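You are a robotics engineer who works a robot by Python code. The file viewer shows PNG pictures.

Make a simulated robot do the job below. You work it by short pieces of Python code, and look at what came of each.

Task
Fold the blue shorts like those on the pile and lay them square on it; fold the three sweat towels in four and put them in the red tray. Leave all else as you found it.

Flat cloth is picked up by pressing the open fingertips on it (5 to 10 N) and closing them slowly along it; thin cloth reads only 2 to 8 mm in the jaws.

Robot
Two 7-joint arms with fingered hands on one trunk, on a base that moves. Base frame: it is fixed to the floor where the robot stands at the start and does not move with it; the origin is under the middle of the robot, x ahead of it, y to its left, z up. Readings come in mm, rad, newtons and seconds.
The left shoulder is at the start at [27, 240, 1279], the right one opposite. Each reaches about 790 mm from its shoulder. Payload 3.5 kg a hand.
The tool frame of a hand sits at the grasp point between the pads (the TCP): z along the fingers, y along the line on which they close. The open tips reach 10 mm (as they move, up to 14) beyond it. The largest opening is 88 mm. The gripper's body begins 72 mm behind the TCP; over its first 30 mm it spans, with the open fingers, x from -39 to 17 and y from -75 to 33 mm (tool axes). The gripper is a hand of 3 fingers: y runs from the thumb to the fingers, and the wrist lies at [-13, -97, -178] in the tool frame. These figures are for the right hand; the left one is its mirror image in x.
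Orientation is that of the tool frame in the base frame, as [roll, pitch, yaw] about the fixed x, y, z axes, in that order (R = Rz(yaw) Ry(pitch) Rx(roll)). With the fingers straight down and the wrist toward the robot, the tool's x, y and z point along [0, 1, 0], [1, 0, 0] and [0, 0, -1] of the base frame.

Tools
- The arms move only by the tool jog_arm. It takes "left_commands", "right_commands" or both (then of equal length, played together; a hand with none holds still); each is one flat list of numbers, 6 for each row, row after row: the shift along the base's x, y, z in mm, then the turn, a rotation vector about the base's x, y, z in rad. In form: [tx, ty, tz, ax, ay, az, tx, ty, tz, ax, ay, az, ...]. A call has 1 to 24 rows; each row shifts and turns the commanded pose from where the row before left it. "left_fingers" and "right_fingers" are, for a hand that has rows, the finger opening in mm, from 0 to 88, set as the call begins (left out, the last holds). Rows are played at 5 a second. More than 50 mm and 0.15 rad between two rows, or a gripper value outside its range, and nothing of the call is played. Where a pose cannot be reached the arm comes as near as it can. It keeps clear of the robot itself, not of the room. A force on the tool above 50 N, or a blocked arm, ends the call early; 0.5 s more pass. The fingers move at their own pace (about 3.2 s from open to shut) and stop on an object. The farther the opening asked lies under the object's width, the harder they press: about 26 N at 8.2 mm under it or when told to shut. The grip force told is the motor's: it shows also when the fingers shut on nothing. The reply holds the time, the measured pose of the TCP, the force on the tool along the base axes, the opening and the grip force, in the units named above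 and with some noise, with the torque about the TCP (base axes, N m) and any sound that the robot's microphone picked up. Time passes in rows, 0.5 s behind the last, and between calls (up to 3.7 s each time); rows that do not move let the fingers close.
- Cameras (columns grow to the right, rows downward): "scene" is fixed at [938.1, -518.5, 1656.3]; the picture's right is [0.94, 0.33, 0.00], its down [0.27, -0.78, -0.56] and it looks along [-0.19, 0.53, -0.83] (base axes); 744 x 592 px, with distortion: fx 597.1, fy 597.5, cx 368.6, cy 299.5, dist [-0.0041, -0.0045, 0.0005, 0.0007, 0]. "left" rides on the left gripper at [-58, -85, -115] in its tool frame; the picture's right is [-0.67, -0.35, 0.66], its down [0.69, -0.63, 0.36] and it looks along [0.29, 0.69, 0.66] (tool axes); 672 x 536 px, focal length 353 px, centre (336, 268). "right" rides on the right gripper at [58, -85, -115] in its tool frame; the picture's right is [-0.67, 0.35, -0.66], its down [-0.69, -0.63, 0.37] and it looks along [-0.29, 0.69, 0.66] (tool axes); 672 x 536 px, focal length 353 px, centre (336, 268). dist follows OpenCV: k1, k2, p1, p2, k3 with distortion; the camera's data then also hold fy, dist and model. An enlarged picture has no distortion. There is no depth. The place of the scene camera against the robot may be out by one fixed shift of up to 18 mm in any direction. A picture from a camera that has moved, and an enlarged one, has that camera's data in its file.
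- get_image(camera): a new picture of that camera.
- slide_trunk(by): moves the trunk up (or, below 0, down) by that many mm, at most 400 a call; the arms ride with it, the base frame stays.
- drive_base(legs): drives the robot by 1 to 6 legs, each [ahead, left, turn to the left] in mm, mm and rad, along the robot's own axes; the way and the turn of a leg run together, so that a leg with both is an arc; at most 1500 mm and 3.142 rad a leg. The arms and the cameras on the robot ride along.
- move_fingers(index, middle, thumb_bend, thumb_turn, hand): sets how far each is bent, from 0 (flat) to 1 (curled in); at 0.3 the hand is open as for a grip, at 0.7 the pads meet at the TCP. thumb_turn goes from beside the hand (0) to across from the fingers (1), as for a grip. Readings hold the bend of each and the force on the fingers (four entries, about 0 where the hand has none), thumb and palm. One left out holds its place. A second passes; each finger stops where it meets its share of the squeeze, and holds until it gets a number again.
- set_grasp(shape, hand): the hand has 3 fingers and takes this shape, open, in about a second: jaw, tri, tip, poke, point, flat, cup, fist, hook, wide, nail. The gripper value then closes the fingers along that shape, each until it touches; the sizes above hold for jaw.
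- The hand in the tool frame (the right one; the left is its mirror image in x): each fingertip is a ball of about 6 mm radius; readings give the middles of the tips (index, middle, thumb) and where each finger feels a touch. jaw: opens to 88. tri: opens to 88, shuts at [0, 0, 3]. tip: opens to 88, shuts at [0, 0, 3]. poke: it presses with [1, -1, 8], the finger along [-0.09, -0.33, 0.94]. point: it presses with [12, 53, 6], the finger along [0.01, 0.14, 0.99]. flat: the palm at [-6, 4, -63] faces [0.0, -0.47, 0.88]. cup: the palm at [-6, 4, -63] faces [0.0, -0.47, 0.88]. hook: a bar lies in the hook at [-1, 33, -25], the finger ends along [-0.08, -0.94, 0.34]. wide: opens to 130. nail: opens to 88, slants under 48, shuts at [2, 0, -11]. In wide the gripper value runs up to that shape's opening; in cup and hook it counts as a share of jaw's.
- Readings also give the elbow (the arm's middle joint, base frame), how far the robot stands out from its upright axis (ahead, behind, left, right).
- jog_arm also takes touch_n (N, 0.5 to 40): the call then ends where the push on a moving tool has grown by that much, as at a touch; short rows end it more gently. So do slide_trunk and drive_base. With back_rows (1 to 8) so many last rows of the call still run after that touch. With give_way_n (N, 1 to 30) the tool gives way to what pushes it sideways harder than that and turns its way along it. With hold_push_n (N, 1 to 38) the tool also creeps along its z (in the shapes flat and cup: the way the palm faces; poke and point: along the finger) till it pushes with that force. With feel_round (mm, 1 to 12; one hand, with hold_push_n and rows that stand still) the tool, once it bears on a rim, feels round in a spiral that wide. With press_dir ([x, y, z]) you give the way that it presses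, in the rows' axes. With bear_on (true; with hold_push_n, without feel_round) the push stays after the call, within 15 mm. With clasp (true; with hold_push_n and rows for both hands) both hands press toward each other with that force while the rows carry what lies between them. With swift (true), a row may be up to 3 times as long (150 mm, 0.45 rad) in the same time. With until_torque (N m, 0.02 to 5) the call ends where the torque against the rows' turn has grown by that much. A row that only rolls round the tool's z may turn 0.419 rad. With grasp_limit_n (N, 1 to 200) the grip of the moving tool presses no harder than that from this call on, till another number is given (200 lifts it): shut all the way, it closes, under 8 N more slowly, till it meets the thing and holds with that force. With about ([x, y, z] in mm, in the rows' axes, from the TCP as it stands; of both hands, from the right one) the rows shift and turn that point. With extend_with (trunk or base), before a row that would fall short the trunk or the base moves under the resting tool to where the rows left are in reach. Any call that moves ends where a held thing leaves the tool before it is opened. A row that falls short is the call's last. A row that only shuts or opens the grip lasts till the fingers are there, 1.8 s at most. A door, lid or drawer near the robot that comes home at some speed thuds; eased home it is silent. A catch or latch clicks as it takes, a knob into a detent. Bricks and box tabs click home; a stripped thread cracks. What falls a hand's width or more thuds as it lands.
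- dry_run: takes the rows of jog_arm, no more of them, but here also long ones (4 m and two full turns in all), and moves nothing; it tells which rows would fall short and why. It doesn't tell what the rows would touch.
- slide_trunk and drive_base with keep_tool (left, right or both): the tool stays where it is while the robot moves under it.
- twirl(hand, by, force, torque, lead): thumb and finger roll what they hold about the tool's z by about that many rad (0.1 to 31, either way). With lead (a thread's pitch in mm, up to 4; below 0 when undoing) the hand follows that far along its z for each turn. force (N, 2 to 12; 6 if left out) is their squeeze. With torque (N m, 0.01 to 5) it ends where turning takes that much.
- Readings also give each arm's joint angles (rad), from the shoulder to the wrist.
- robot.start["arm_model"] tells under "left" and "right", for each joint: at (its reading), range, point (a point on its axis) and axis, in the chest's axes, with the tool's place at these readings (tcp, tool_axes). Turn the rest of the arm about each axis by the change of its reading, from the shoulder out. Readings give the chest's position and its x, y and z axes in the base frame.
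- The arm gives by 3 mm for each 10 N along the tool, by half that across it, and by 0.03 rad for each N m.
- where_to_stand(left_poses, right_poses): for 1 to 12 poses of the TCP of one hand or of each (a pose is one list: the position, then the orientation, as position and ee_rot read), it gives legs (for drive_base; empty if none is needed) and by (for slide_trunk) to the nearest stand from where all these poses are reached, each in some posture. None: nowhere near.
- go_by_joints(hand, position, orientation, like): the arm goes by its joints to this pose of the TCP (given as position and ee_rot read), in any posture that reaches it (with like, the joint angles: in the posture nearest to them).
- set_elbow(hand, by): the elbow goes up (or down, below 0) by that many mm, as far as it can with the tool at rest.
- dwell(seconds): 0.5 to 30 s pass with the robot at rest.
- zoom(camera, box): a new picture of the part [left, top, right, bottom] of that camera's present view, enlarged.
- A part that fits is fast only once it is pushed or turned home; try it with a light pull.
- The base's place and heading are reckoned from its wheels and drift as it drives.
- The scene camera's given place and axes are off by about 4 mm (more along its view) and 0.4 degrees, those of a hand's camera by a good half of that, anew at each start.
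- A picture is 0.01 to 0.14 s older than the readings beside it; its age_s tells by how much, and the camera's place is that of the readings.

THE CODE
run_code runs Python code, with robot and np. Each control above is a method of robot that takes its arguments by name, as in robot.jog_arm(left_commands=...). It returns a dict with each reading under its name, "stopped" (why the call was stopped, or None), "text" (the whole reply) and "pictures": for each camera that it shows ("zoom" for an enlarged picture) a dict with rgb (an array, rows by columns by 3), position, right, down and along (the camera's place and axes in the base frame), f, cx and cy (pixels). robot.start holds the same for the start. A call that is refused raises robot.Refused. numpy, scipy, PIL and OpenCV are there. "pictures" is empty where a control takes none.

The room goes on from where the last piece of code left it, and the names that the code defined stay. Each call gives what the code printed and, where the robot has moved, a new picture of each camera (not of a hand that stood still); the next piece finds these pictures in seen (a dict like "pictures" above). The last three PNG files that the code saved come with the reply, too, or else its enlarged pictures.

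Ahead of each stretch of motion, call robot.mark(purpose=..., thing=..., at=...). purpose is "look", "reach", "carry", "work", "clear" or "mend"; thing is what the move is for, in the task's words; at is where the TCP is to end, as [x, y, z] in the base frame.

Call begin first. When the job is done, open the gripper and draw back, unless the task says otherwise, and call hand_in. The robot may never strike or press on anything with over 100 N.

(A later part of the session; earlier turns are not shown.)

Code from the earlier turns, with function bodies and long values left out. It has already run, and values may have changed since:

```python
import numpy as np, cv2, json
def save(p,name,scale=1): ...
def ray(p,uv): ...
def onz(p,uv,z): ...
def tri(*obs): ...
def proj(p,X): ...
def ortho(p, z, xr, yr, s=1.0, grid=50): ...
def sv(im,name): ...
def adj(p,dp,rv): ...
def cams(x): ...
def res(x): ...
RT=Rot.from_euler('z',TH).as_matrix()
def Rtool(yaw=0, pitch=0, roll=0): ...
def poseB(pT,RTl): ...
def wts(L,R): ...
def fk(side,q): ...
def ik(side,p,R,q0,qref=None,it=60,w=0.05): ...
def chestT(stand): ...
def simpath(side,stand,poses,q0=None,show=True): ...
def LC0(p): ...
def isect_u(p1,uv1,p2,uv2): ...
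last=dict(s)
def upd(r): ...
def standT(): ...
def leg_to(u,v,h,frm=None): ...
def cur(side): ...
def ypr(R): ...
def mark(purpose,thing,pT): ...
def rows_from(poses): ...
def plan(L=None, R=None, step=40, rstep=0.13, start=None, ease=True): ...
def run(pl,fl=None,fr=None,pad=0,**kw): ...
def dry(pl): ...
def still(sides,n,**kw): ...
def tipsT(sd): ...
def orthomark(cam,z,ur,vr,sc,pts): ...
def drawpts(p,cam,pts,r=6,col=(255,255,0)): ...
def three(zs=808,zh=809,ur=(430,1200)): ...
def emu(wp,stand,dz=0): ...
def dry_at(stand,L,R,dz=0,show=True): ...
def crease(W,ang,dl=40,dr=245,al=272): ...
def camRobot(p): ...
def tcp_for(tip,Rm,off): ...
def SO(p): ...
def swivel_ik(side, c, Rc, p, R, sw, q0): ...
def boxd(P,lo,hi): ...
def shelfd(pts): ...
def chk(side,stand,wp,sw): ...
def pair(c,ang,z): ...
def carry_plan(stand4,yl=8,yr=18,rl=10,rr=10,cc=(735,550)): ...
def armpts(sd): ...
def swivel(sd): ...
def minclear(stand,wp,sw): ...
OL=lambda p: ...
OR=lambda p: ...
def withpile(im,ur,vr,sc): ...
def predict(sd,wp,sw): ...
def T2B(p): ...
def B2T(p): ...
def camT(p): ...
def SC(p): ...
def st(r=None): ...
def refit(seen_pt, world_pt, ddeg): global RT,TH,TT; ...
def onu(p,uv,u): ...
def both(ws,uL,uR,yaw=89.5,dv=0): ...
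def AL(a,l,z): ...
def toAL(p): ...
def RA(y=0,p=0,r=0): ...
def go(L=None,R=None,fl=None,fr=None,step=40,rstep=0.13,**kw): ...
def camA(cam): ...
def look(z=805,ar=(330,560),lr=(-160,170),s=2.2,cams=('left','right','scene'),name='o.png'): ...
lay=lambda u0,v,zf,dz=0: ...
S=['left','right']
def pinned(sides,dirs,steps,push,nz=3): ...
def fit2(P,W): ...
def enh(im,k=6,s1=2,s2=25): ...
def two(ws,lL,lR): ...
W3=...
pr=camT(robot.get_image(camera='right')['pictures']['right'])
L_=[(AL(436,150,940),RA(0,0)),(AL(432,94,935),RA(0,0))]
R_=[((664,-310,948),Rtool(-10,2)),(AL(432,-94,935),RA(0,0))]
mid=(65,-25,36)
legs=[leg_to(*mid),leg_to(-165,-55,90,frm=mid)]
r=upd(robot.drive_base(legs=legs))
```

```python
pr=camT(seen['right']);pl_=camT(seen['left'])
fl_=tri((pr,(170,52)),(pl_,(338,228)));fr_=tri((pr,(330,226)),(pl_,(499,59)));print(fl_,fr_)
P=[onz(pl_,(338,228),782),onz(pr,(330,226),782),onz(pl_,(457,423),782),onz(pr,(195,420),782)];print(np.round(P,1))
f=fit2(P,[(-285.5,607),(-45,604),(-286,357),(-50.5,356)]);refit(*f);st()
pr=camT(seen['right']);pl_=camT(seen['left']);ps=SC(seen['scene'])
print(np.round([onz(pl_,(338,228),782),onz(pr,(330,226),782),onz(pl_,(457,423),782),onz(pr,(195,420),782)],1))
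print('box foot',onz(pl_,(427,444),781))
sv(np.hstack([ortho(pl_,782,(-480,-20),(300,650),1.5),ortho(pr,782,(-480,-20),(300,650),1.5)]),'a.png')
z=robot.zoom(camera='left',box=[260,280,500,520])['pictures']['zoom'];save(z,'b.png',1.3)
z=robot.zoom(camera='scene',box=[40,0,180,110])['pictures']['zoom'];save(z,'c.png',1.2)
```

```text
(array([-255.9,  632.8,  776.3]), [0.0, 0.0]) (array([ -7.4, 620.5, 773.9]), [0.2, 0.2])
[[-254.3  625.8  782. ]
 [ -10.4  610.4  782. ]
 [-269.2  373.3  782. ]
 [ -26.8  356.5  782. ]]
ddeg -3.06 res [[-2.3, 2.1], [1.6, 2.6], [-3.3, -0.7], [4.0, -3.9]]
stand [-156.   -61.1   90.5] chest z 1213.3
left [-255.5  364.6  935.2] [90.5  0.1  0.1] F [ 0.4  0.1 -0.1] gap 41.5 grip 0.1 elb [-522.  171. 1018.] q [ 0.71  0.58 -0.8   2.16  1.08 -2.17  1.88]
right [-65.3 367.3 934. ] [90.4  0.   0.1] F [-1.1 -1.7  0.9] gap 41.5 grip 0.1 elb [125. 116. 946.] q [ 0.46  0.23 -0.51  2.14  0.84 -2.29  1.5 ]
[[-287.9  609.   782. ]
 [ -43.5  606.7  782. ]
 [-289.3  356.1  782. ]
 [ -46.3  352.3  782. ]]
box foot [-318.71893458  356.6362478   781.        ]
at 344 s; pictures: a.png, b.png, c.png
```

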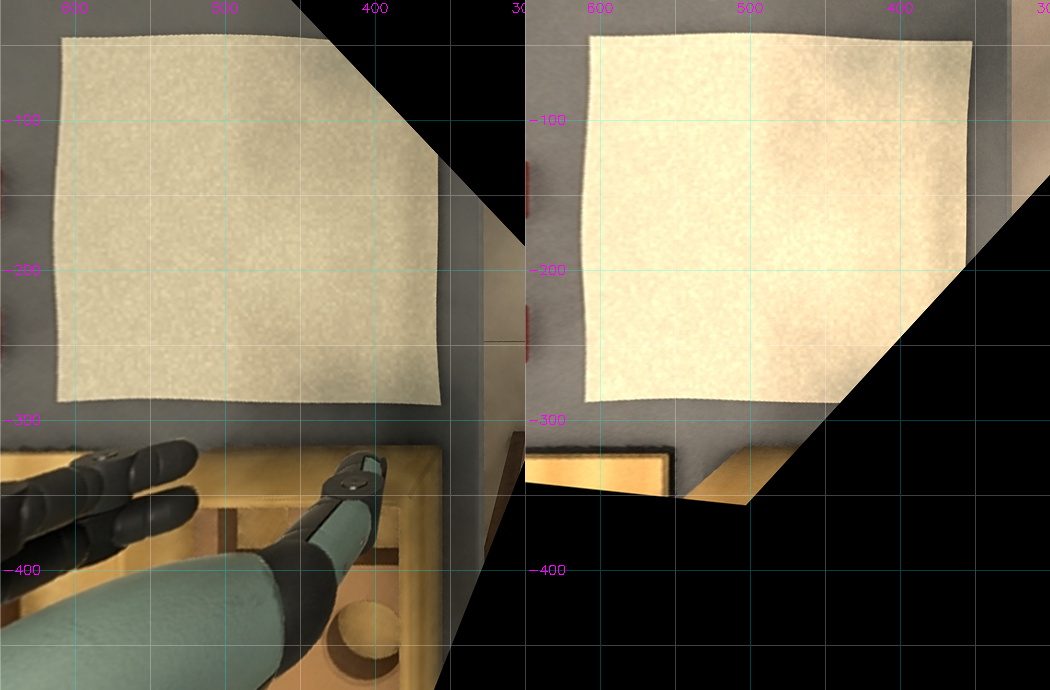

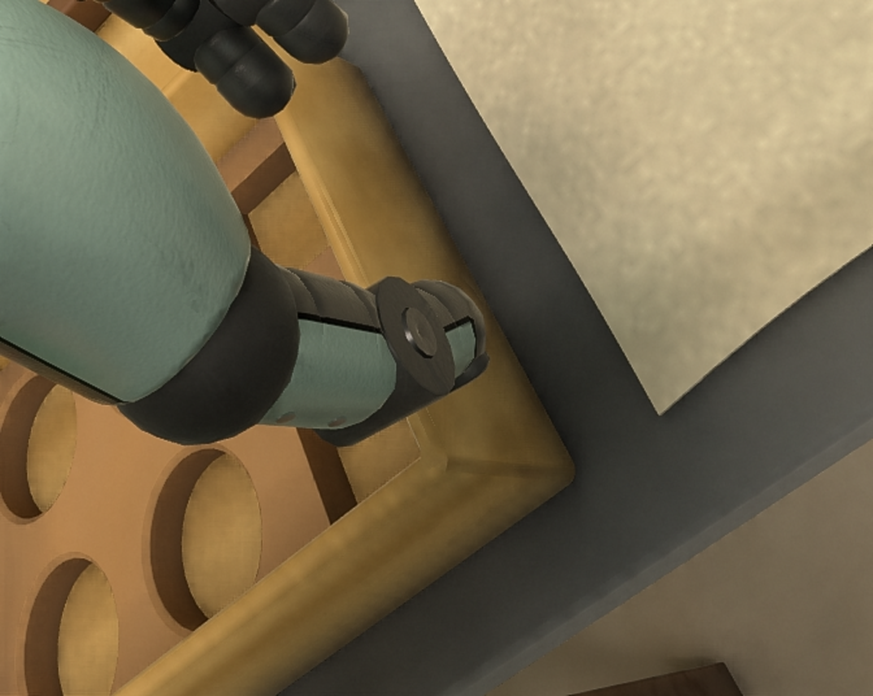

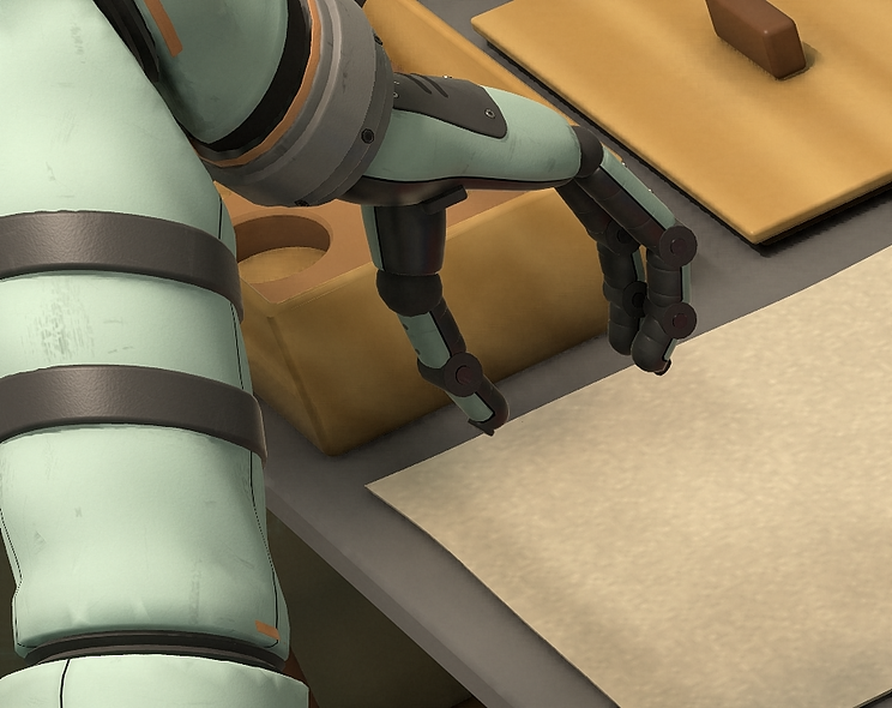

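```python
L_=[((-260,383,860),Rtool(89.5,1)),((-262,390,815),Rtool(89.2,1.5)),((-262,390,794),Rtool(89.2,1.5))]
R_=[((-69,381,860),Rtool(89.5,1)),((-71,386.5,815),Rtool(89.2,1.5)),((-71,386.5,794),Rtool(89.2,1.5))]
mark('reach','beige sweat towel',R_[-1][0])
r=go(L_,R_,step=24)
mark('work','beige sweat towel',(-71,386,790))
r=still(S,4,hold_push_n=9);st(r);print(tipsT('left').round(1),tipsT('right').round(1))
if not r['stopped']:
    r=still(S,9,hold_push_n=9,left_fingers=0,right_fingers=0);st(r)
print(tipsT('left').round(1),tipsT('right').round(1))
look(783,(380,700),(-140,170),1.6,cams=('left','right'))
z=robot.zoom(camera='scene',box=[110,55,230,145])['pictures']['zoom'];save(z,'c.png',1.2)
```

```text
stopped: None t 346.5
stand [-156.   -61.1   90.5] chest z 1213.0
left [-262.7  389.   794.3] [89.1  1.6 -0.1] F [0.9 1.  1. ] gap 41.8 grip 0.0 elb [-525.  142.  996.] q [ 0.61  0.58 -1.01  1.8   0.57 -1.51  1.64]
right [-71.4 385.3 794.1] [89.4  1.6 -0.2] F [-1.1 -0.3  0.9] gap 41.5 grip 0.0 elb [162. 102. 948.] q [ 0.42  0.37 -0.77  1.79  0.44 -1.61  1.45]
stopped: None t 347.7
stand [-156.   -61.1   90.5] chest z 1213.2
left [-262.4  389.   790.3] [89.   1.3 -0.2] F [0.7 0.7 8.2] gap 41.5 grip 0.2 elb [-524.  143.  995.] q [ 0.61  0.58 -1.02  1.78  0.57 -1.49  1.63]
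right [-72.1 385.5 790.9] [89.3  1.3  0. ] F [-0.8 -0.7 11.2] gap 42.0 grip 0.1 elb [162. 103. 948.] q [ 0.42  0.37 -0.77  1.77  0.44 -1.59  1.44]
[[-257.6  416.   787.3]
 [-270.7  416.2  788.5]
 [-262.6  361.8  787.4]] [[-77.2 412.8 788.5]
 [-63.6 411.9 788.9]
 [-72.4 359.4 787.7]]
stopped: None t 352.4
stand [-156.   -61.1   90.5] chest z 1213.0
left [-262.1  389.8  788.1] [89.   1.7 -0.2] F [2.3 0.6 8.6] gap 0.0 grip 26.0 elb [-523.  142.  994.] q [ 0.61  0.58 -1.02  1.78  0.55 -1.48  1.63]
right [-72.3 385.9 788.2] [89.3  1.7 -0.1] F [-3.6  0.7  8.4] gap 0.0 grip 25.5 elb [162. 103. 947.] q [ 0.42  0.37 -0.78  1.76  0.42 -1.58  1.44]
[[-257.2  386.7  786.9]
 [-271.8  388.6  787. ]
 [-263.9  389.9  788.2]] [[-77.3 382.  786.5]
 [-62.6 386.9 787.4]
 [-70.2 387.5 786.9]]
at 352 s; pictures: scene, right, left, o.png, c.png
```

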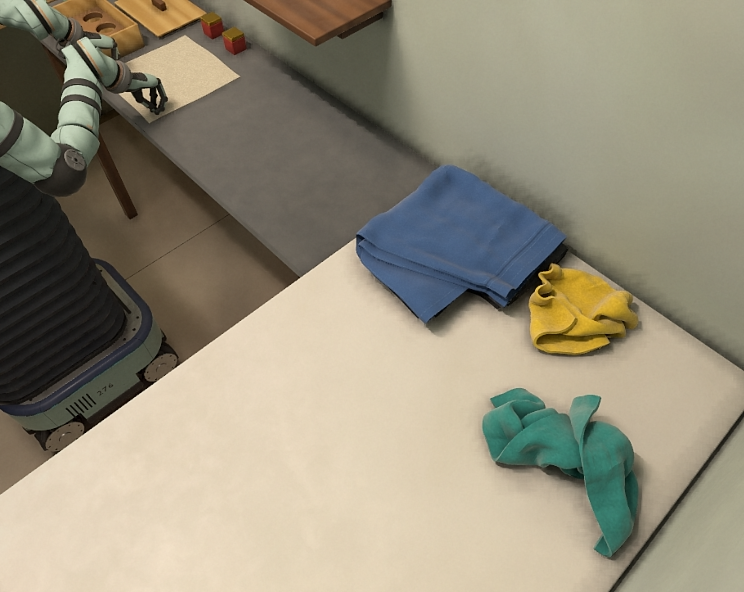

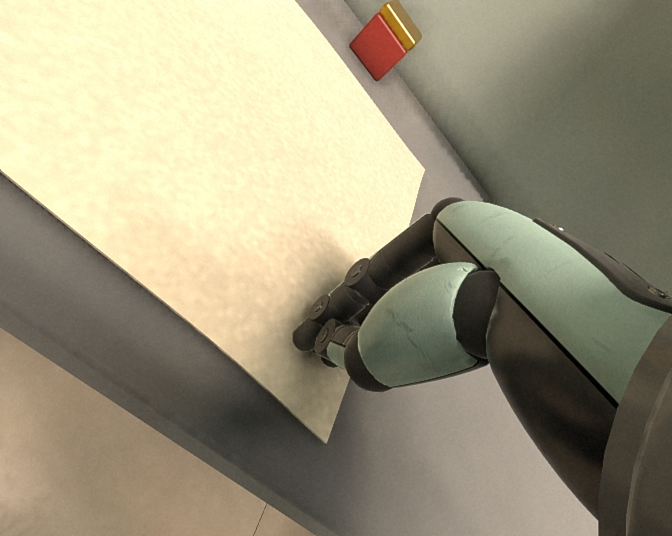

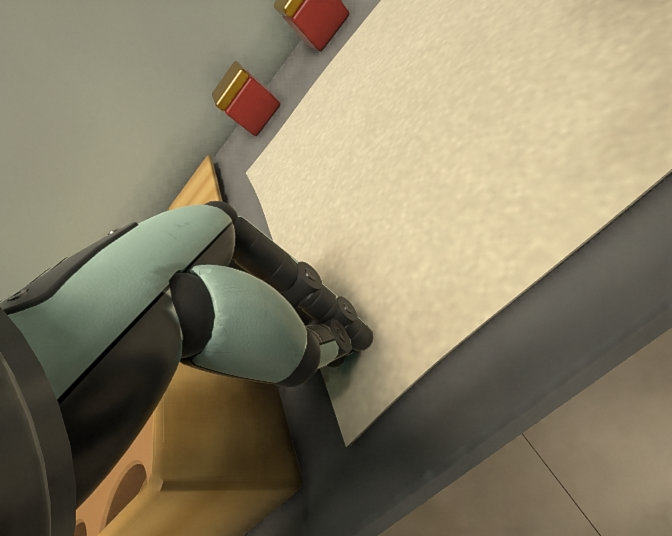

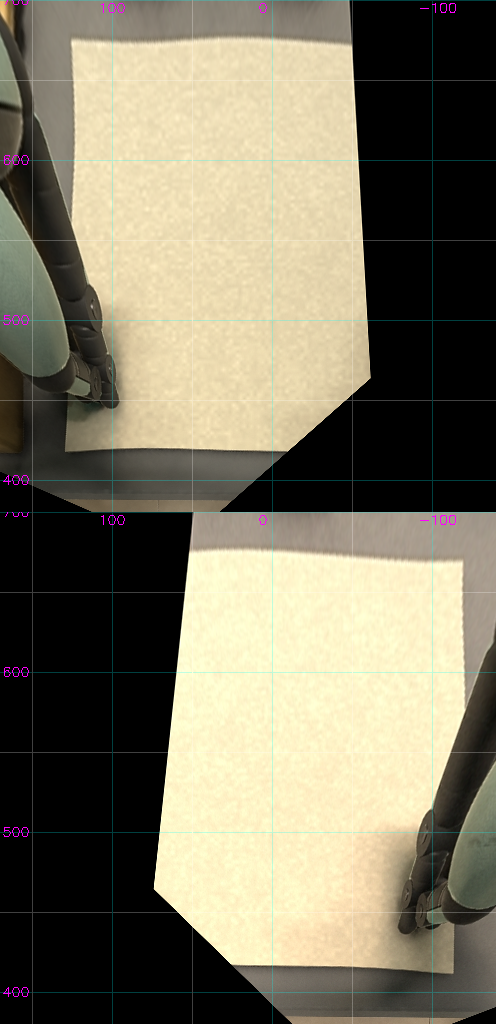

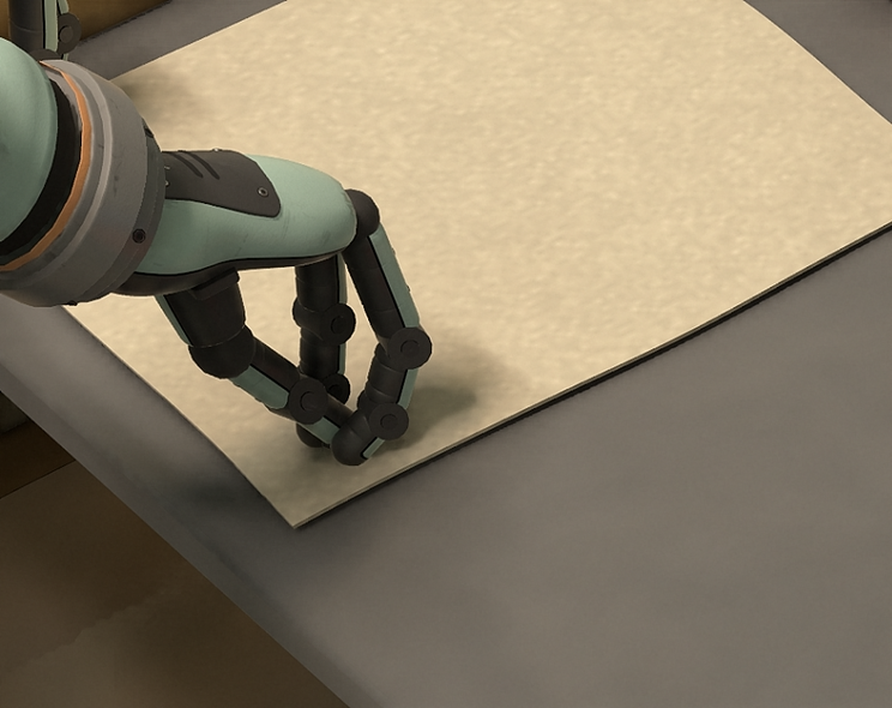

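```python
mark('mend','beige sweat towel',(-71,383,790))
r=go([((-262,389,796),Rtool(89.2,1.5)),((-262,387,796),Rtool(89.2,1.5))],[((-71,385,796),Rtool(89.2,1.5)),((-71,383,796),Rtool(89.2,1.5))],step=4,fl=66,fr=66)
r=still(S,5);print(last['left_finger_gap'],last['right_finger_gap'])
r=go([((-262,387,792.5),Rtool(89.2,2))],[((-71,383,792.5),Rtool(89.2,2))],step=4)
r=still(S,4,hold_push_n=7);st(r);print(tipsT('left').round(1),tipsT('right').round(1))
if not r['stopped']:
    r=still(S,3,hold_push_n=7,left_fingers=24,right_fingers=24);st(r)
print(tipsT('left').round(1),tipsT('right').round(1))
look(783,(380,700),(-140,170),1.6,cams=('left','right'))
z=robot.zoom(camera='scene',box=[110,55,230,145])['pictures']['zoom'];save(z,'c.png',1.2)
```

```text
stopped: None t 353.7
stand [-156.   -61.1   90.5] chest z 1213.0
left [-263.   386.8  792.5] [89.5  1.3  0.1] F [0.4 0.6 0.2] gap 67.9 grip 0.1 elb [-524.  141.  993.] q [ 0.6   0.58 -1.01  1.8   0.57 -1.52  1.64]
right [-70.3 382.9 792.7] [89.3  1.6 -0.1] F [-0.7  0.2  0.3] gap 68.4 grip 0.0 elb [163.  99. 946.] q [ 0.41  0.37 -0.77  1.79  0.43 -1.6   1.44]
67.3 67.3
stopped: None t 355.4
stand [-156.   -61.1   90.5] chest z 1213.0
left [-261.8  386.6  792.4] [88.9  1.9  0.1] F [ 0.4  0.5 -0.2] gap 67.3 grip 0.0 elb [-524.  140.  993.] q [ 0.6   0.58 -1.01  1.8   0.56 -1.52  1.64]
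right [-71.4 383.  791.9] [88.9  1.8  0.3] F [-0.4 -0.7  0.3] gap 67.3 grip 0.2 elb [163.  98. 946.] q [ 0.4   0.37 -0.77  1.79  0.42 -1.6   1.45]
stopped: None t 356.6
stand [-156.   -61.1   90.5] chest z 1213.0
left [-261.8  386.6  789.8] [88.9  1.5  0. ] F [0.2 0.8 5.4] gap 66.1 grip 0.0 elb [-523.  140.  993.] q [ 0.6   0.58 -1.01  1.79  0.56 -1.5   1.63]
right [-71.5 383.1 790.2] [88.9  1.5  0.4] F [-0.9 -0.   6.6] gap 66.7 grip 0.0 elb [162.  98. 946.] q [ 0.41  0.37 -0.77  1.78  0.42 -1.59  1.44]
[[-255.6  425.4  786.1]
 [-270.   426.3  787.2]
 [-261.6  346.4  786.7]] [[-76.3 422.6 787.4]
 [-63.  422.4 787.7]
 [-72.3 341.5 786.1]]
stopped: None t 359.5
stand [-156.   -61.1   90.5] chest z 1213.1
left [-261.4  388.4  791.1] [88.9  1.9  0. ] F [-0.2  3.4 13.4] gap 23.2 grip 0.2 elb [-523.  140.  993.] q [ 0.6   0.57 -1.01  1.79  0.55 -1.5   1.63]
right [-71.2 383.4 791. ] [88.9  1.7  0.4] F [-0.4  3.   8.4] gap 26.4 grip 0.0 elb [162.  98. 946.] q [ 0.4   0.37 -0.76  1.78  0.42 -1.59  1.44]
[[-256.   406.1  787.3]
 [-270.4  407.2  788.9]
 [-262.6  368.1  787. ]] [[-76.4 402.2 788.7]
 [-62.4 401.3 788.1]
 [-70.3 362.6 788.5]]
at 360 s; pictures: scene, right, left, o.png, c.png
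```

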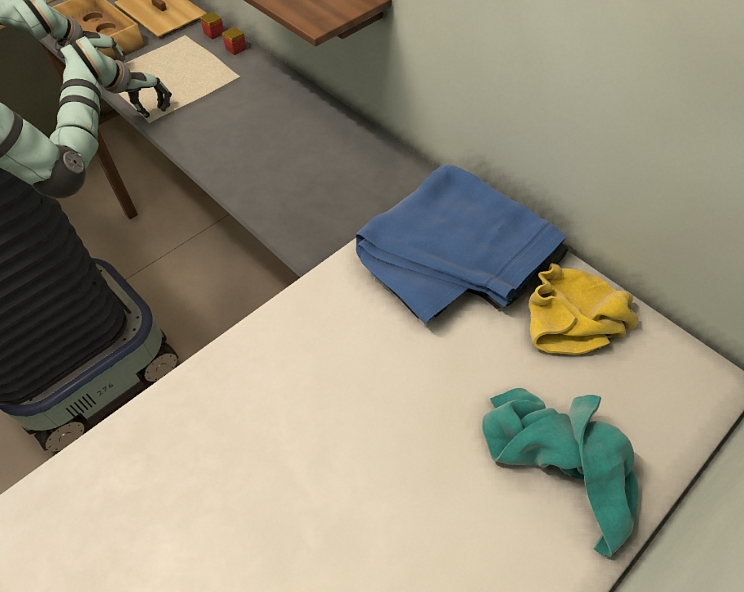

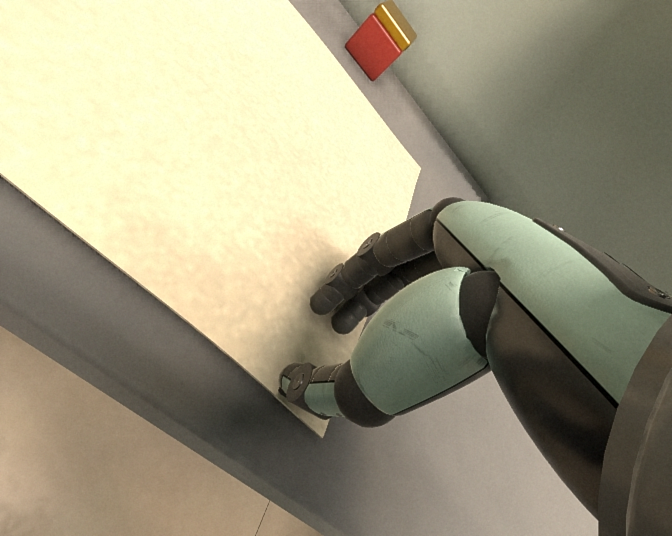

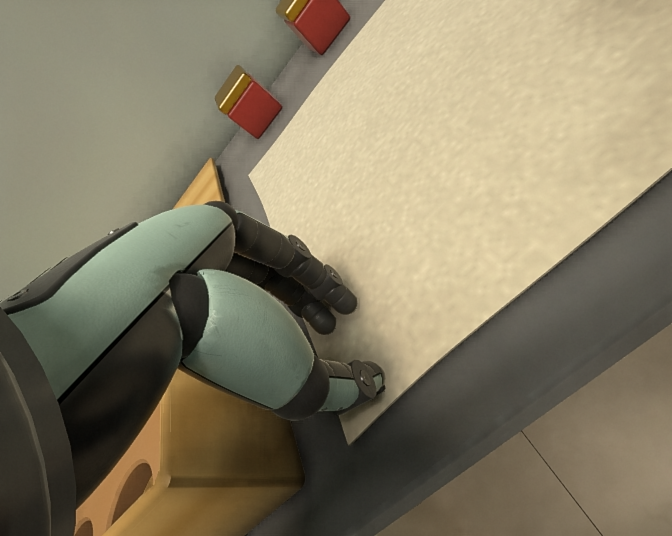

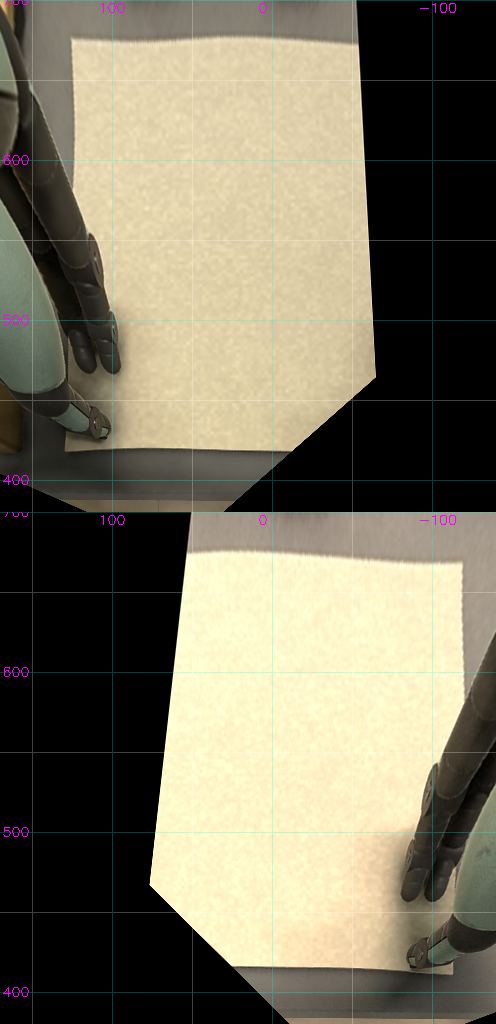

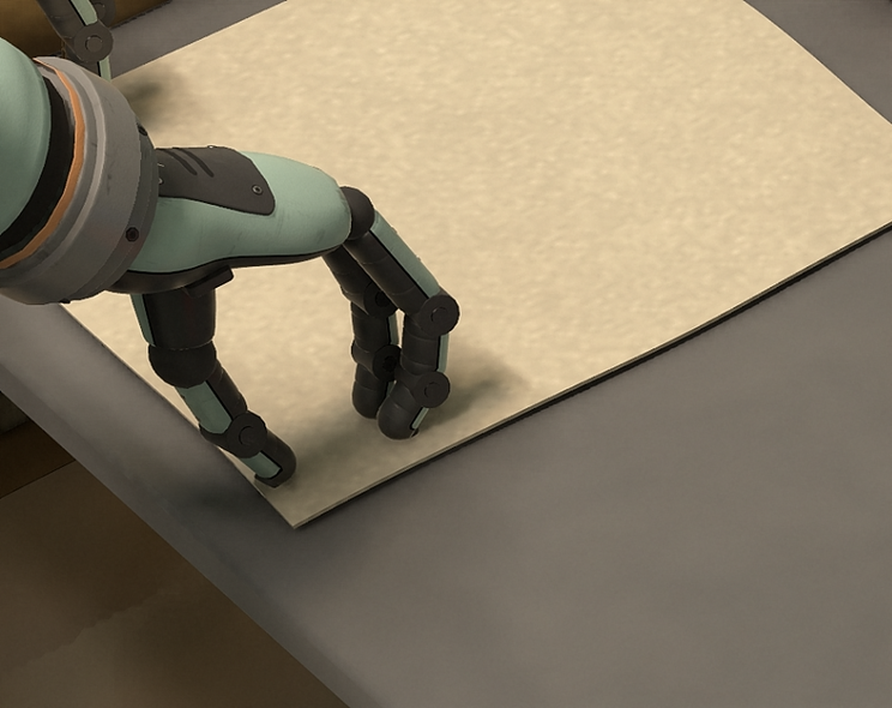

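```python
z=robot.zoom(camera='right',box=[250,270,380,450])['pictures']['zoom'];save(z,'a.png',1.4);zr0=z
z=robot.zoom(camera='left',box=[300,270,430,450])['pictures']['zoom'];save(z,'b.png',1.4)
z=robot.zoom(camera='scene',box=[125,85,195,130])['pictures']['zoom'];save(z,'c.png',1.3);zs0=z
print(r['text'])
```

```text
t: 359.5
left_position: [-45.1, 453.3, 791.1]
left_ee_rot: [3.108, 0.0, 2.62]
left_ft_force: [1.5, 3.1, 13.4]
left_mean force: [1.74, 2.78, 10.94]
left_ft_torque: [-0.16, 0.19, 0.11]
left_finger_gap: 23.2
left_grip_force: 0.2
left_shape: jaw
left_bend: [0.58, 0.59, 0.59, 1.0]
left_finger forces: [0.0, 0.0, 0.0, 0.0, 15.2, 0.0]
left_fingertips: [[-5.0, 17.7, 4.4], [9.4, 18.6, 2.8], [0.9, -20.4, 3.4]]
left_touch: [-, -, [-2.0, -23.0, 10.0]]
left_joint angles: [0.602, 0.574, -1.011, 1.791, 0.553, -1.503, 1.632]
left_elbow: [-394.0, 362.0, 993.0]
right_position: [119.1, 357.3, 791.0]
right_ee_rot: [3.112, -0.007, 2.62]
right_ft_force: [1.1, 2.8, 8.4]
right_mean force: [1.28, 2.66, 9.2]
right_ft_torque: [0.12, 0.11, -0.35]
right_finger_gap: 26.4
right_grip_force: 0.0
right_shape: jaw
right_bend: [0.59, 0.59, 0.57, 1.0]
right_finger forces: [0.1, 0.0, 0.0, 0.0, 8.3, 0.0]
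right_fingertips: [[5.5, 18.6, 2.9], [-8.5, 17.9, 3.4], [-1.3, -20.9, 1.9]]
right_touch: [-, -, [2.0, -22.4, 10.2]]
right_joint angles: [0.405, 0.37, -0.764, 1.784, 0.419, -1.588, 1.445]
right_elbow: [186.0, -5.0, 946.0]
left joints allow a turn about the tool's z of: [1.047, -1.222]
right joints allow a turn about the tool's z of: [0.873, -5.236]
trunk travel left (down, up): [-289.0, 166.0]
robot x, y, heading: [-169.5, 8.7, 1.077]
stands out: [500.0, 230.0, 430.0, 390.0]
chest position: [-174.3, 0.7, 1213.1]
chest axes: [[0.4714, 0.8787, -0.0754], [-0.8812, 0.4728, 0.0], [0.0356, 0.0665, 0.9972]]
at 360 s; pictures: a.png, b.png, c.png
```

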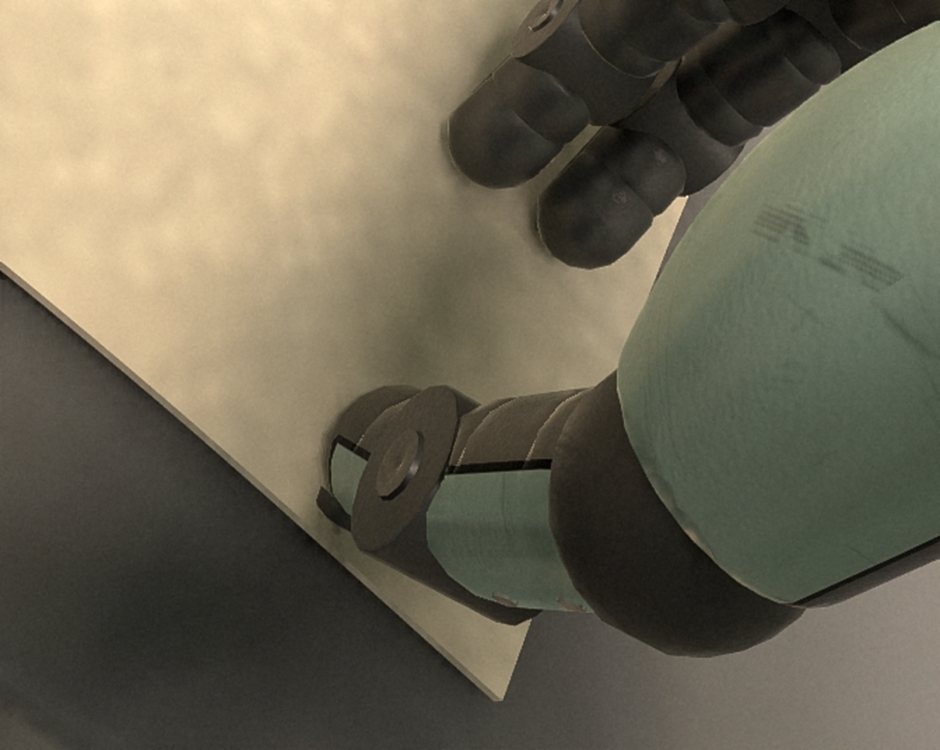

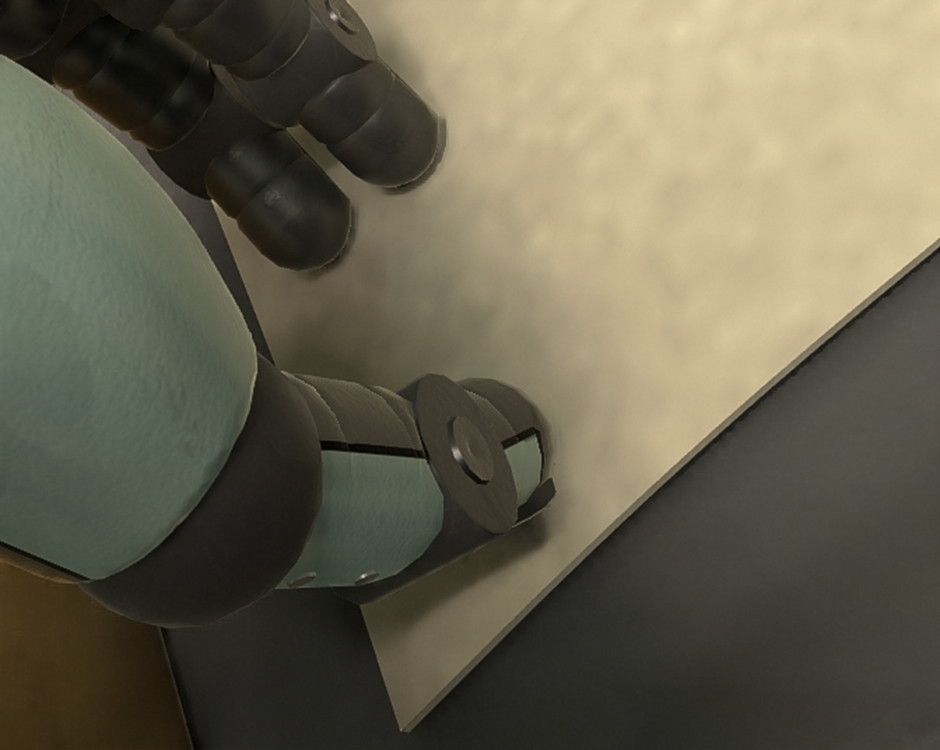

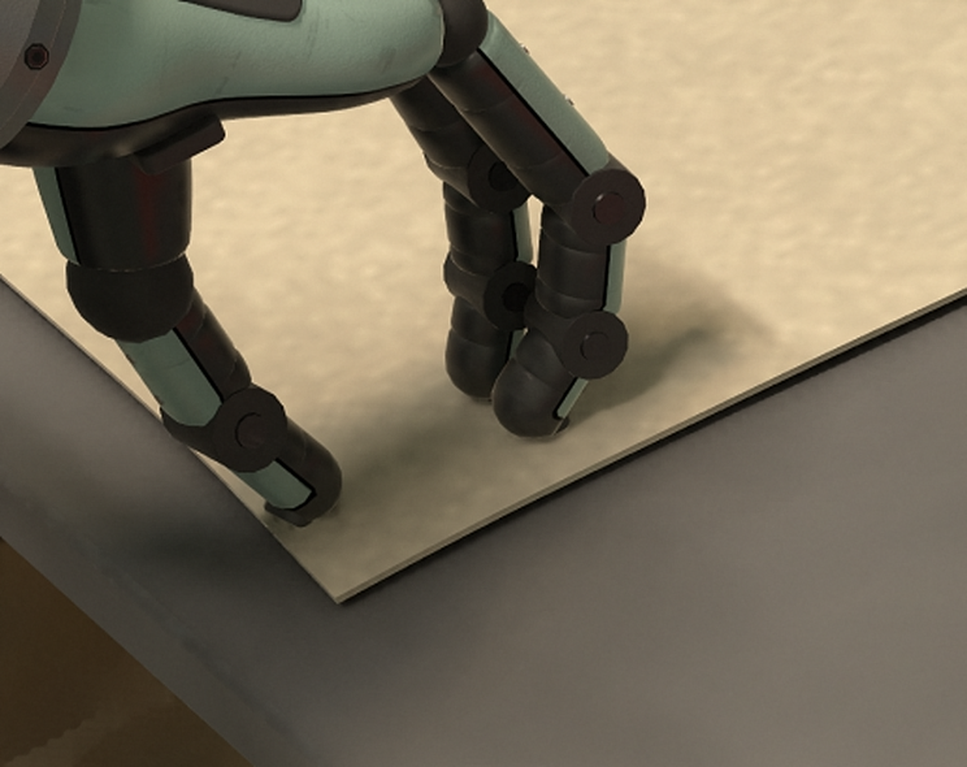

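```python
mark('mend','beige sweat towel',(-68,391,790))
r=go([((-263,391,795.5),Rtool(89.2,0.5)),((-265,396,795),Rtool(89.2,-0.7))],[((-70,387,795.5),Rtool(89.2,0.5)),((-68,391.5,795),Rtool(89.2,-0.7))],step=2,fl=54,fr=54)
r=still(S,5,hold_push_n=9);st(r);print(tipsT('left').round(1),tipsT('right').round(1))
for sd in S: print(last[sd+'_finger forces'],last.get(sd+'_touch'))
print([l for l in r['text'].split('\n') if 'touch' in l])
```

```text
stopped: None t 361.4
stand [-156.   -61.1   90.5] chest z 1213.0
left [-265.5  394.   790.3] [89.5 -0.6  0. ] F [ 1.  -0.5  1.2] gap 54.8 grip 0.1 elb [-521.  146.  996.] q [ 0.62  0.57 -0.99  1.76  0.62 -1.51  1.61]
right [-67.9 390.6 791.3] [89.  -0.5 -0.1] F [-1.3 -0.8  0.5] gap 53.1 grip 0.1 elb [159. 106. 948.] q [ 0.43  0.36 -0.74  1.76  0.48 -1.61  1.42]
stopped: None t 362.9
stand [-156.   -61.1   90.5] chest z 1213.1
left [-265.4  394.4  790.1] [89.5  0.1 -0. ] F [-1.8 -1.1 11.1] gap 54.5 grip 0.0 elb [-521.  145.  995.] q [ 0.62  0.57 -0.99  1.75  0.6  -1.5   1.61]
right [-67.7 390.7 789.9] [88.9  0.2 -0.1] F [ 0.3  0.5 10.1] gap 52.8 grip 0.0 elb [159. 106. 948.] q [ 0.43  0.36 -0.74  1.74  0.46 -1.59  1.42]
[[-260.1  426.4  785.7]
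 [-274.6  426.3  787.6]
 [-265.8  360.7  787.3]] [[-71.3 424.  787. ]
 [-57.6 422.5 787.2]
 [-68.3 357.3 788.3]]
[3.6, 8.1, 0.0, 0.0, 0.0, 0.1] [[-7.5, 35.0, 9.9], [8.5, 30.8, 10.1], None]
[1.6, 7.0, 0.0, 0.0, 0.0, 0.0] [[8.4, 34.6, 9.2], [-6.8, 32.6, 10.4], None]
['left_touch: [[-7.5, 35.0, 9.9], [8.5, 30.8, 10.1], -]', 'right_touch: [[8.4, 34.6, 9.2], [-6.8, 32.6, 10.4], -]']
at 363 s; pictures: scene, right, left
```

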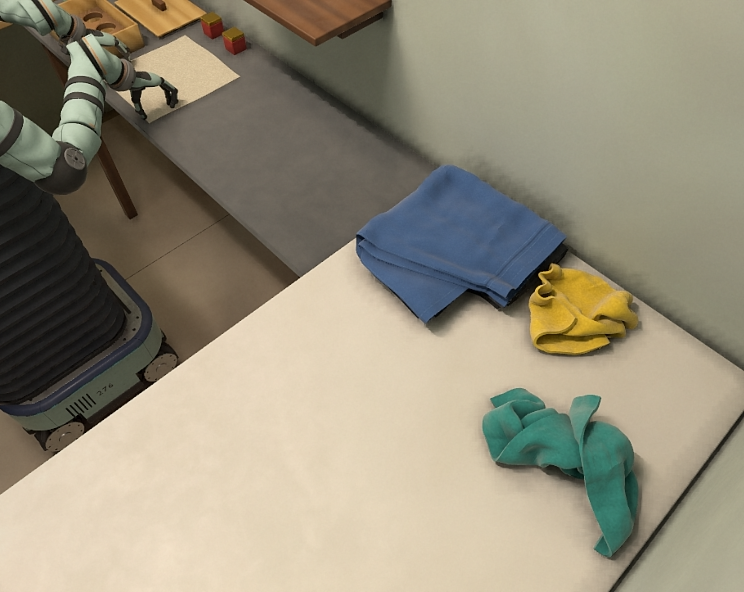

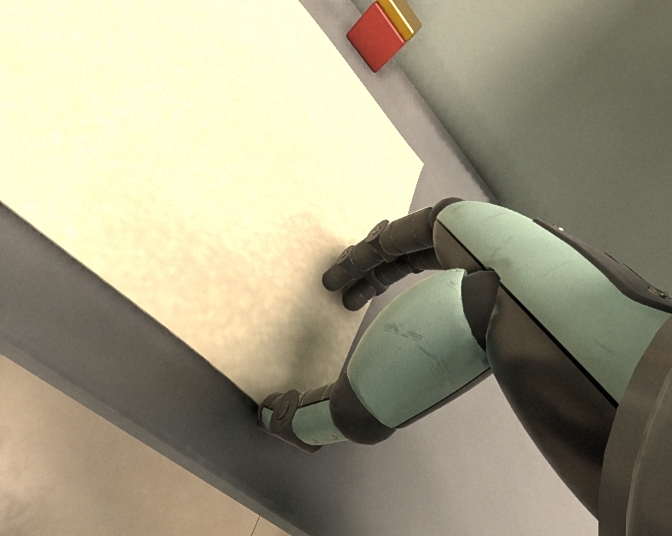

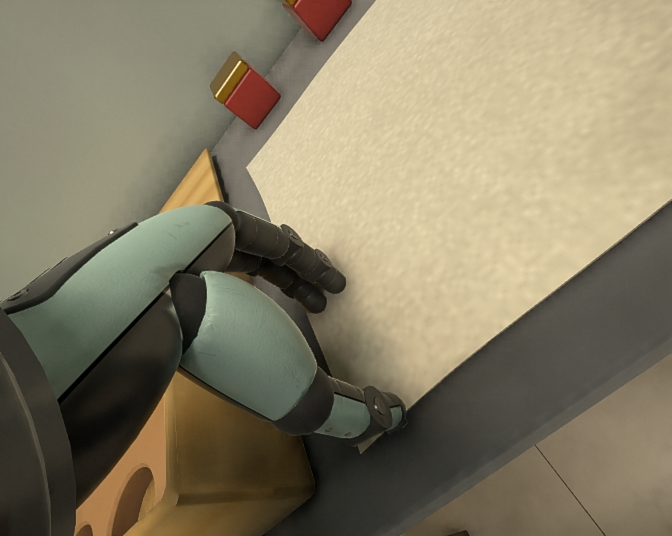

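```python
mark('work','beige sweat towel',(-68,386,790))
db=RT@np.array([0,-1.,0]);rows=[float(x) for s in [2,1.5,1.5,0] for x in [*(db*s),0,0,0]]
r=upd(robot.jog_arm(left_commands=rows,right_commands=rows,left_fingers=33,right_fingers=33,hold_push_n=9));st(r)
print(tipsT('left').round(1),tipsT('right').round(1))
for sd in S: print(last[sd+'_finger forces'],r.get(sd+'_touch'))
look(783,(380,700),(-140,170),1.6,cams=('left','right'))
z=robot.zoom(camera='scene',box=[125,85,195,130])['pictures']['zoom'];save(z,'c.png',1.3)
```

```text
stopped: stopped in row 4 (left hand): the held thing left the tool; the commanded pose is now the measured one t 364.7
stand [-155.9  -61.2   90.5] chest z 1212.9
left [-265.4  391.9  790. ] [89.5  0.  -0.1] F [0.2 0.7 3.6] gap 31.0 grip 0.0 elb [-522.  143.  994.] q [ 0.61  0.57 -0.99  1.77  0.6  -1.51  1.61]
right [-67.3 386.5 789.8] [88.9  0.  -0. ] F [-0.8 -0.1  0.6] gap 20.3 grip 22.9 elb [161. 101. 947.] q [ 0.41  0.36 -0.74  1.77  0.46 -1.61  1.42]
[[-260.3  413.6  786.5]
 [-274.1  414.1  787.4]
 [-265.5  369.1  787.6]] [[-72.  395.2 789.8]
 [-57.9 398.  789.6]
 [-69.  389.3 794.3]]
[0.8, 0.5, 0.1, 0.1, 1.8, 0.1] [[-9.2, 23.5, 9.2], [5.8, 20.7, 9.9], [-3.2, -24.7, 9.4]]
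[0.1, 0.1, 0.0, 0.0, 0.1, 0.0] None
at 365 s; pictures: scene, right, left, o.png, c.png
```

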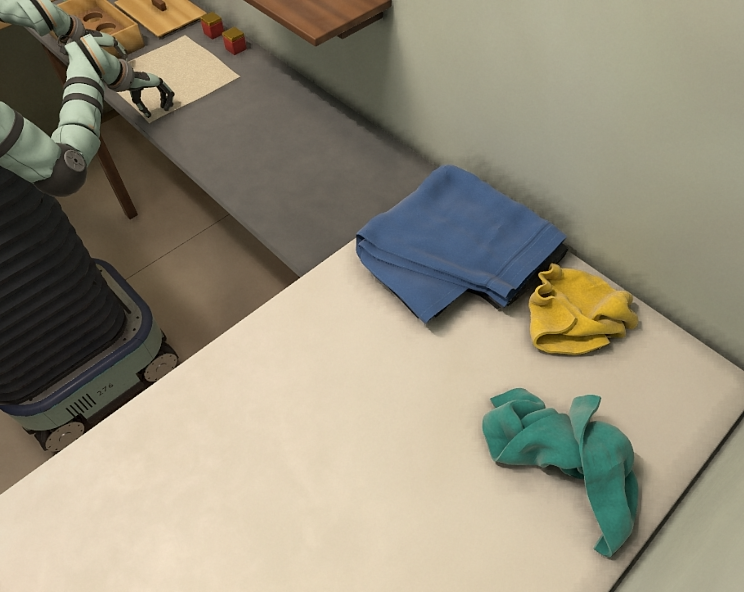

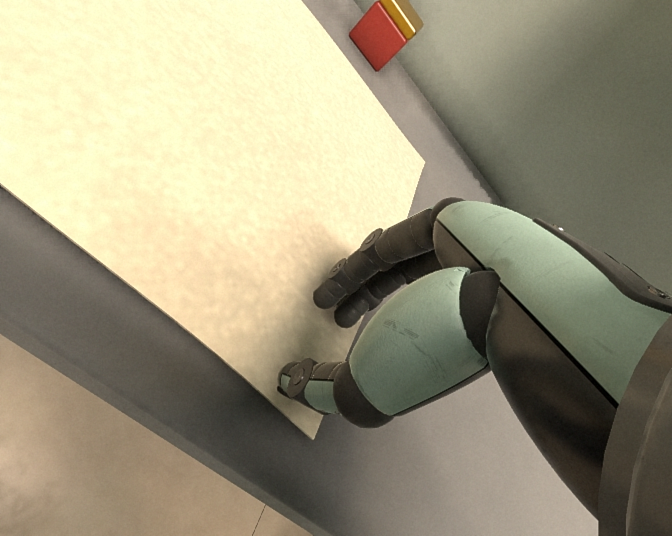

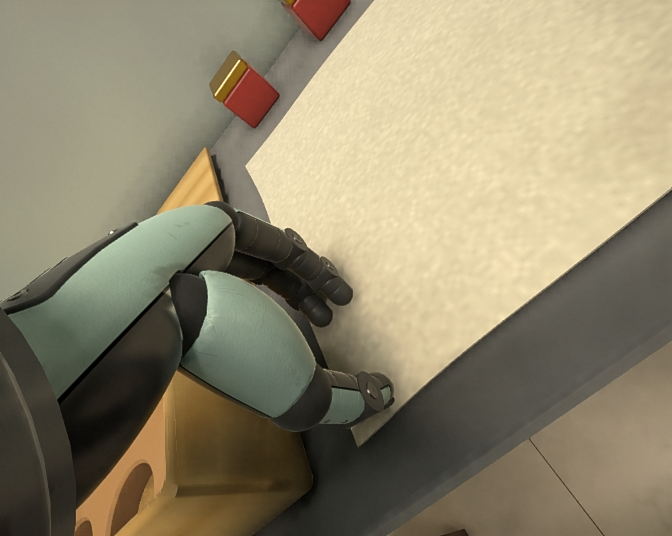

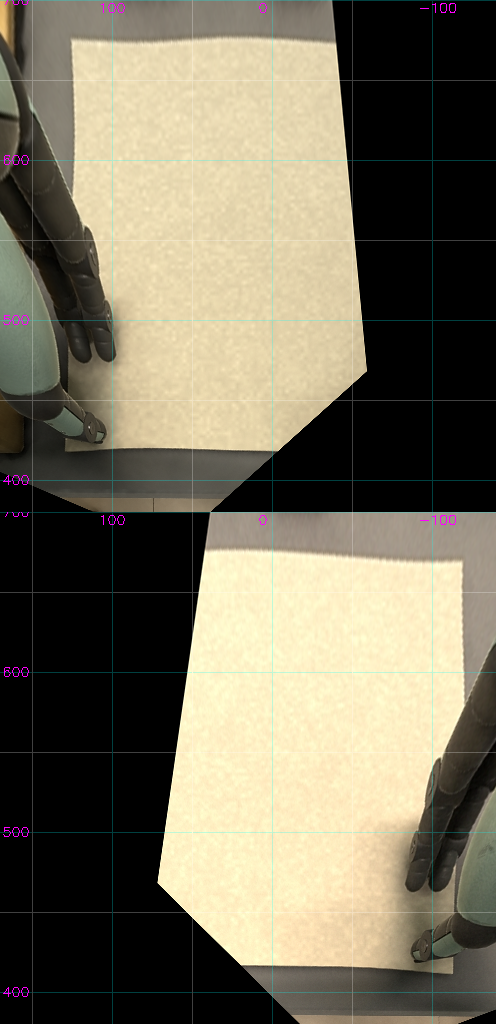

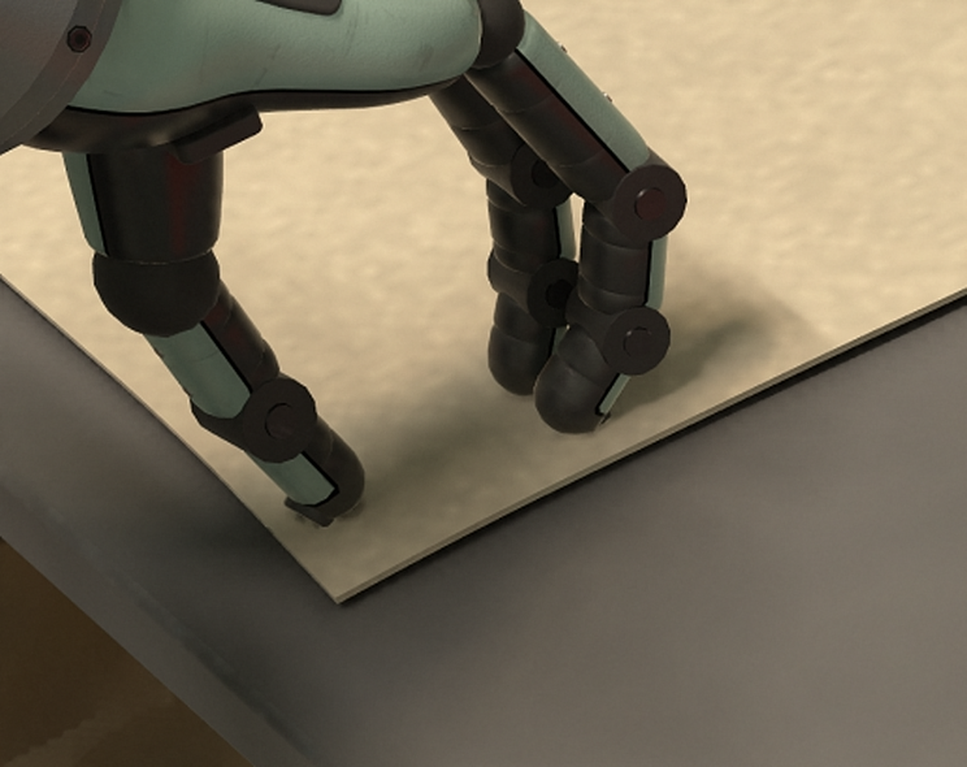

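```python
mark('mend','beige sweat towel',(-68,380,790))
r=go([((-265,394,792),Rtool(89.2,-2.5))],[((-68,390,792),Rtool(89.2,-2.5))],step=3)
r=still(S,5,hold_push_n=5);st(r)
for sd in S: print(last[sd+'_finger forces'],r.get(sd+'_touch'))
print(tipsT('left').round(1),tipsT('right').round(1))
rows=[float(x) for s in [1.5]*8 for x in [*(db*s),0,0,0]]
r=upd(robot.jog_arm(left_commands=rows,right_commands=rows,hold_push_n=5));st(r)
for sd in S: print(last[sd+'_finger forces'],r.get(sd+'_touch'))
print(tipsT('left').round(1),tipsT('right').round(1))
z=robot.zoom(camera='scene',box=[125,85,195,130])['pictures']['zoom'];save(z,'c.png',1.3)
```

```text
stopped: None t 366.3
stand [-156.   -61.1   90.5] chest z 1212.9
left [-264.9  393.3  791.1] [89.1 -2.6 -0.2] F [1.  1.1 0. ] gap 31.0 grip 0.2 elb [-521.  148.  997.] q [ 0.63  0.57 -0.98  1.75  0.67 -1.52  1.58]
right [-68.6 390.4 792.6] [89.4 -2.4  0.2] F [-0.6 -0.7  0.6] gap 33.1 grip 0.0 elb [157. 108. 949.] q [ 0.44  0.35 -0.72  1.75  0.53 -1.64  1.4 ]
stopped: None t 367.5
stand [-156.   -61.1   90.5] chest z 1213.1
left [-264.   393.7  791.1] [89.1 -2.2 -0.2] F [1.2 1.6 6.2] gap 33.6 grip 0.0 elb [-520.  147.  997.] q [ 0.63  0.57 -0.98  1.75  0.66 -1.52  1.58]
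right [-68.8 389.9 791.6] [89.2 -2.3  0. ] F [-0.3  0.2  7. ] gap 31.6 grip 0.0 elb [156. 107. 949.] q [ 0.44  0.35 -0.72  1.74  0.52 -1.64  1.4 ]
[6.5, 0.0, 0.1, 0.0, 0.0, 0.1] [[-8.3, 23.9, 10.3], None, None]
[3.4, 1.8, 0.1, 0.0, 0.0, 0.0] [[7.5, 22.0, 10.3], [-7.2, 20.7, 9.6], None]
[[-258.6  415.6  787.2]
 [-272.3  416.4  787.4]
 [-264.6  370.6  789.5]] [[-73.5 411.8 787.1]
 [-59.7 412.3 786.3]
 [-70.1 367.1 789.5]]
stopped: None t 369.6
stand [-156.   -61.1   90.5] chest z 1213.0
left [-264.4  382.1  791. ] [89.1 -2.3 -0.2] F [-0.   2.3  3.1] gap 34.5 grip 0.1 elb [-523.  141.  993.] q [ 0.6   0.57 -0.98  1.79  0.66 -1.55  1.6 ]
right [-69.  378.8 791.2] [89.3 -2.4  0. ] F [-1.1 -0.1  2.6] gap 33.3 grip 0.1 elb [158.  99. 945.] q [ 0.41  0.35 -0.72  1.78  0.51 -1.66  1.41]
[3.7, 0.1, 0.0, 0.1, 0.1, 0.0] [[-7.7, 24.4, 10.0], None, None]
[2.5, 0.0, 0.0, 0.0, 0.1, 0.0] [[8.3, 23.3, 10.1], None, None]
[[-259.2  405.   787.3]
 [-272.8  404.8  787.3]
 [-265.1  359.   789.4]] [[-74.3 400.3 787.1]
 [-59.7 400.8 787.3]
 [-70.2 356.  789.1]]
at 370 s; pictures: scene, right, left, c.png
```

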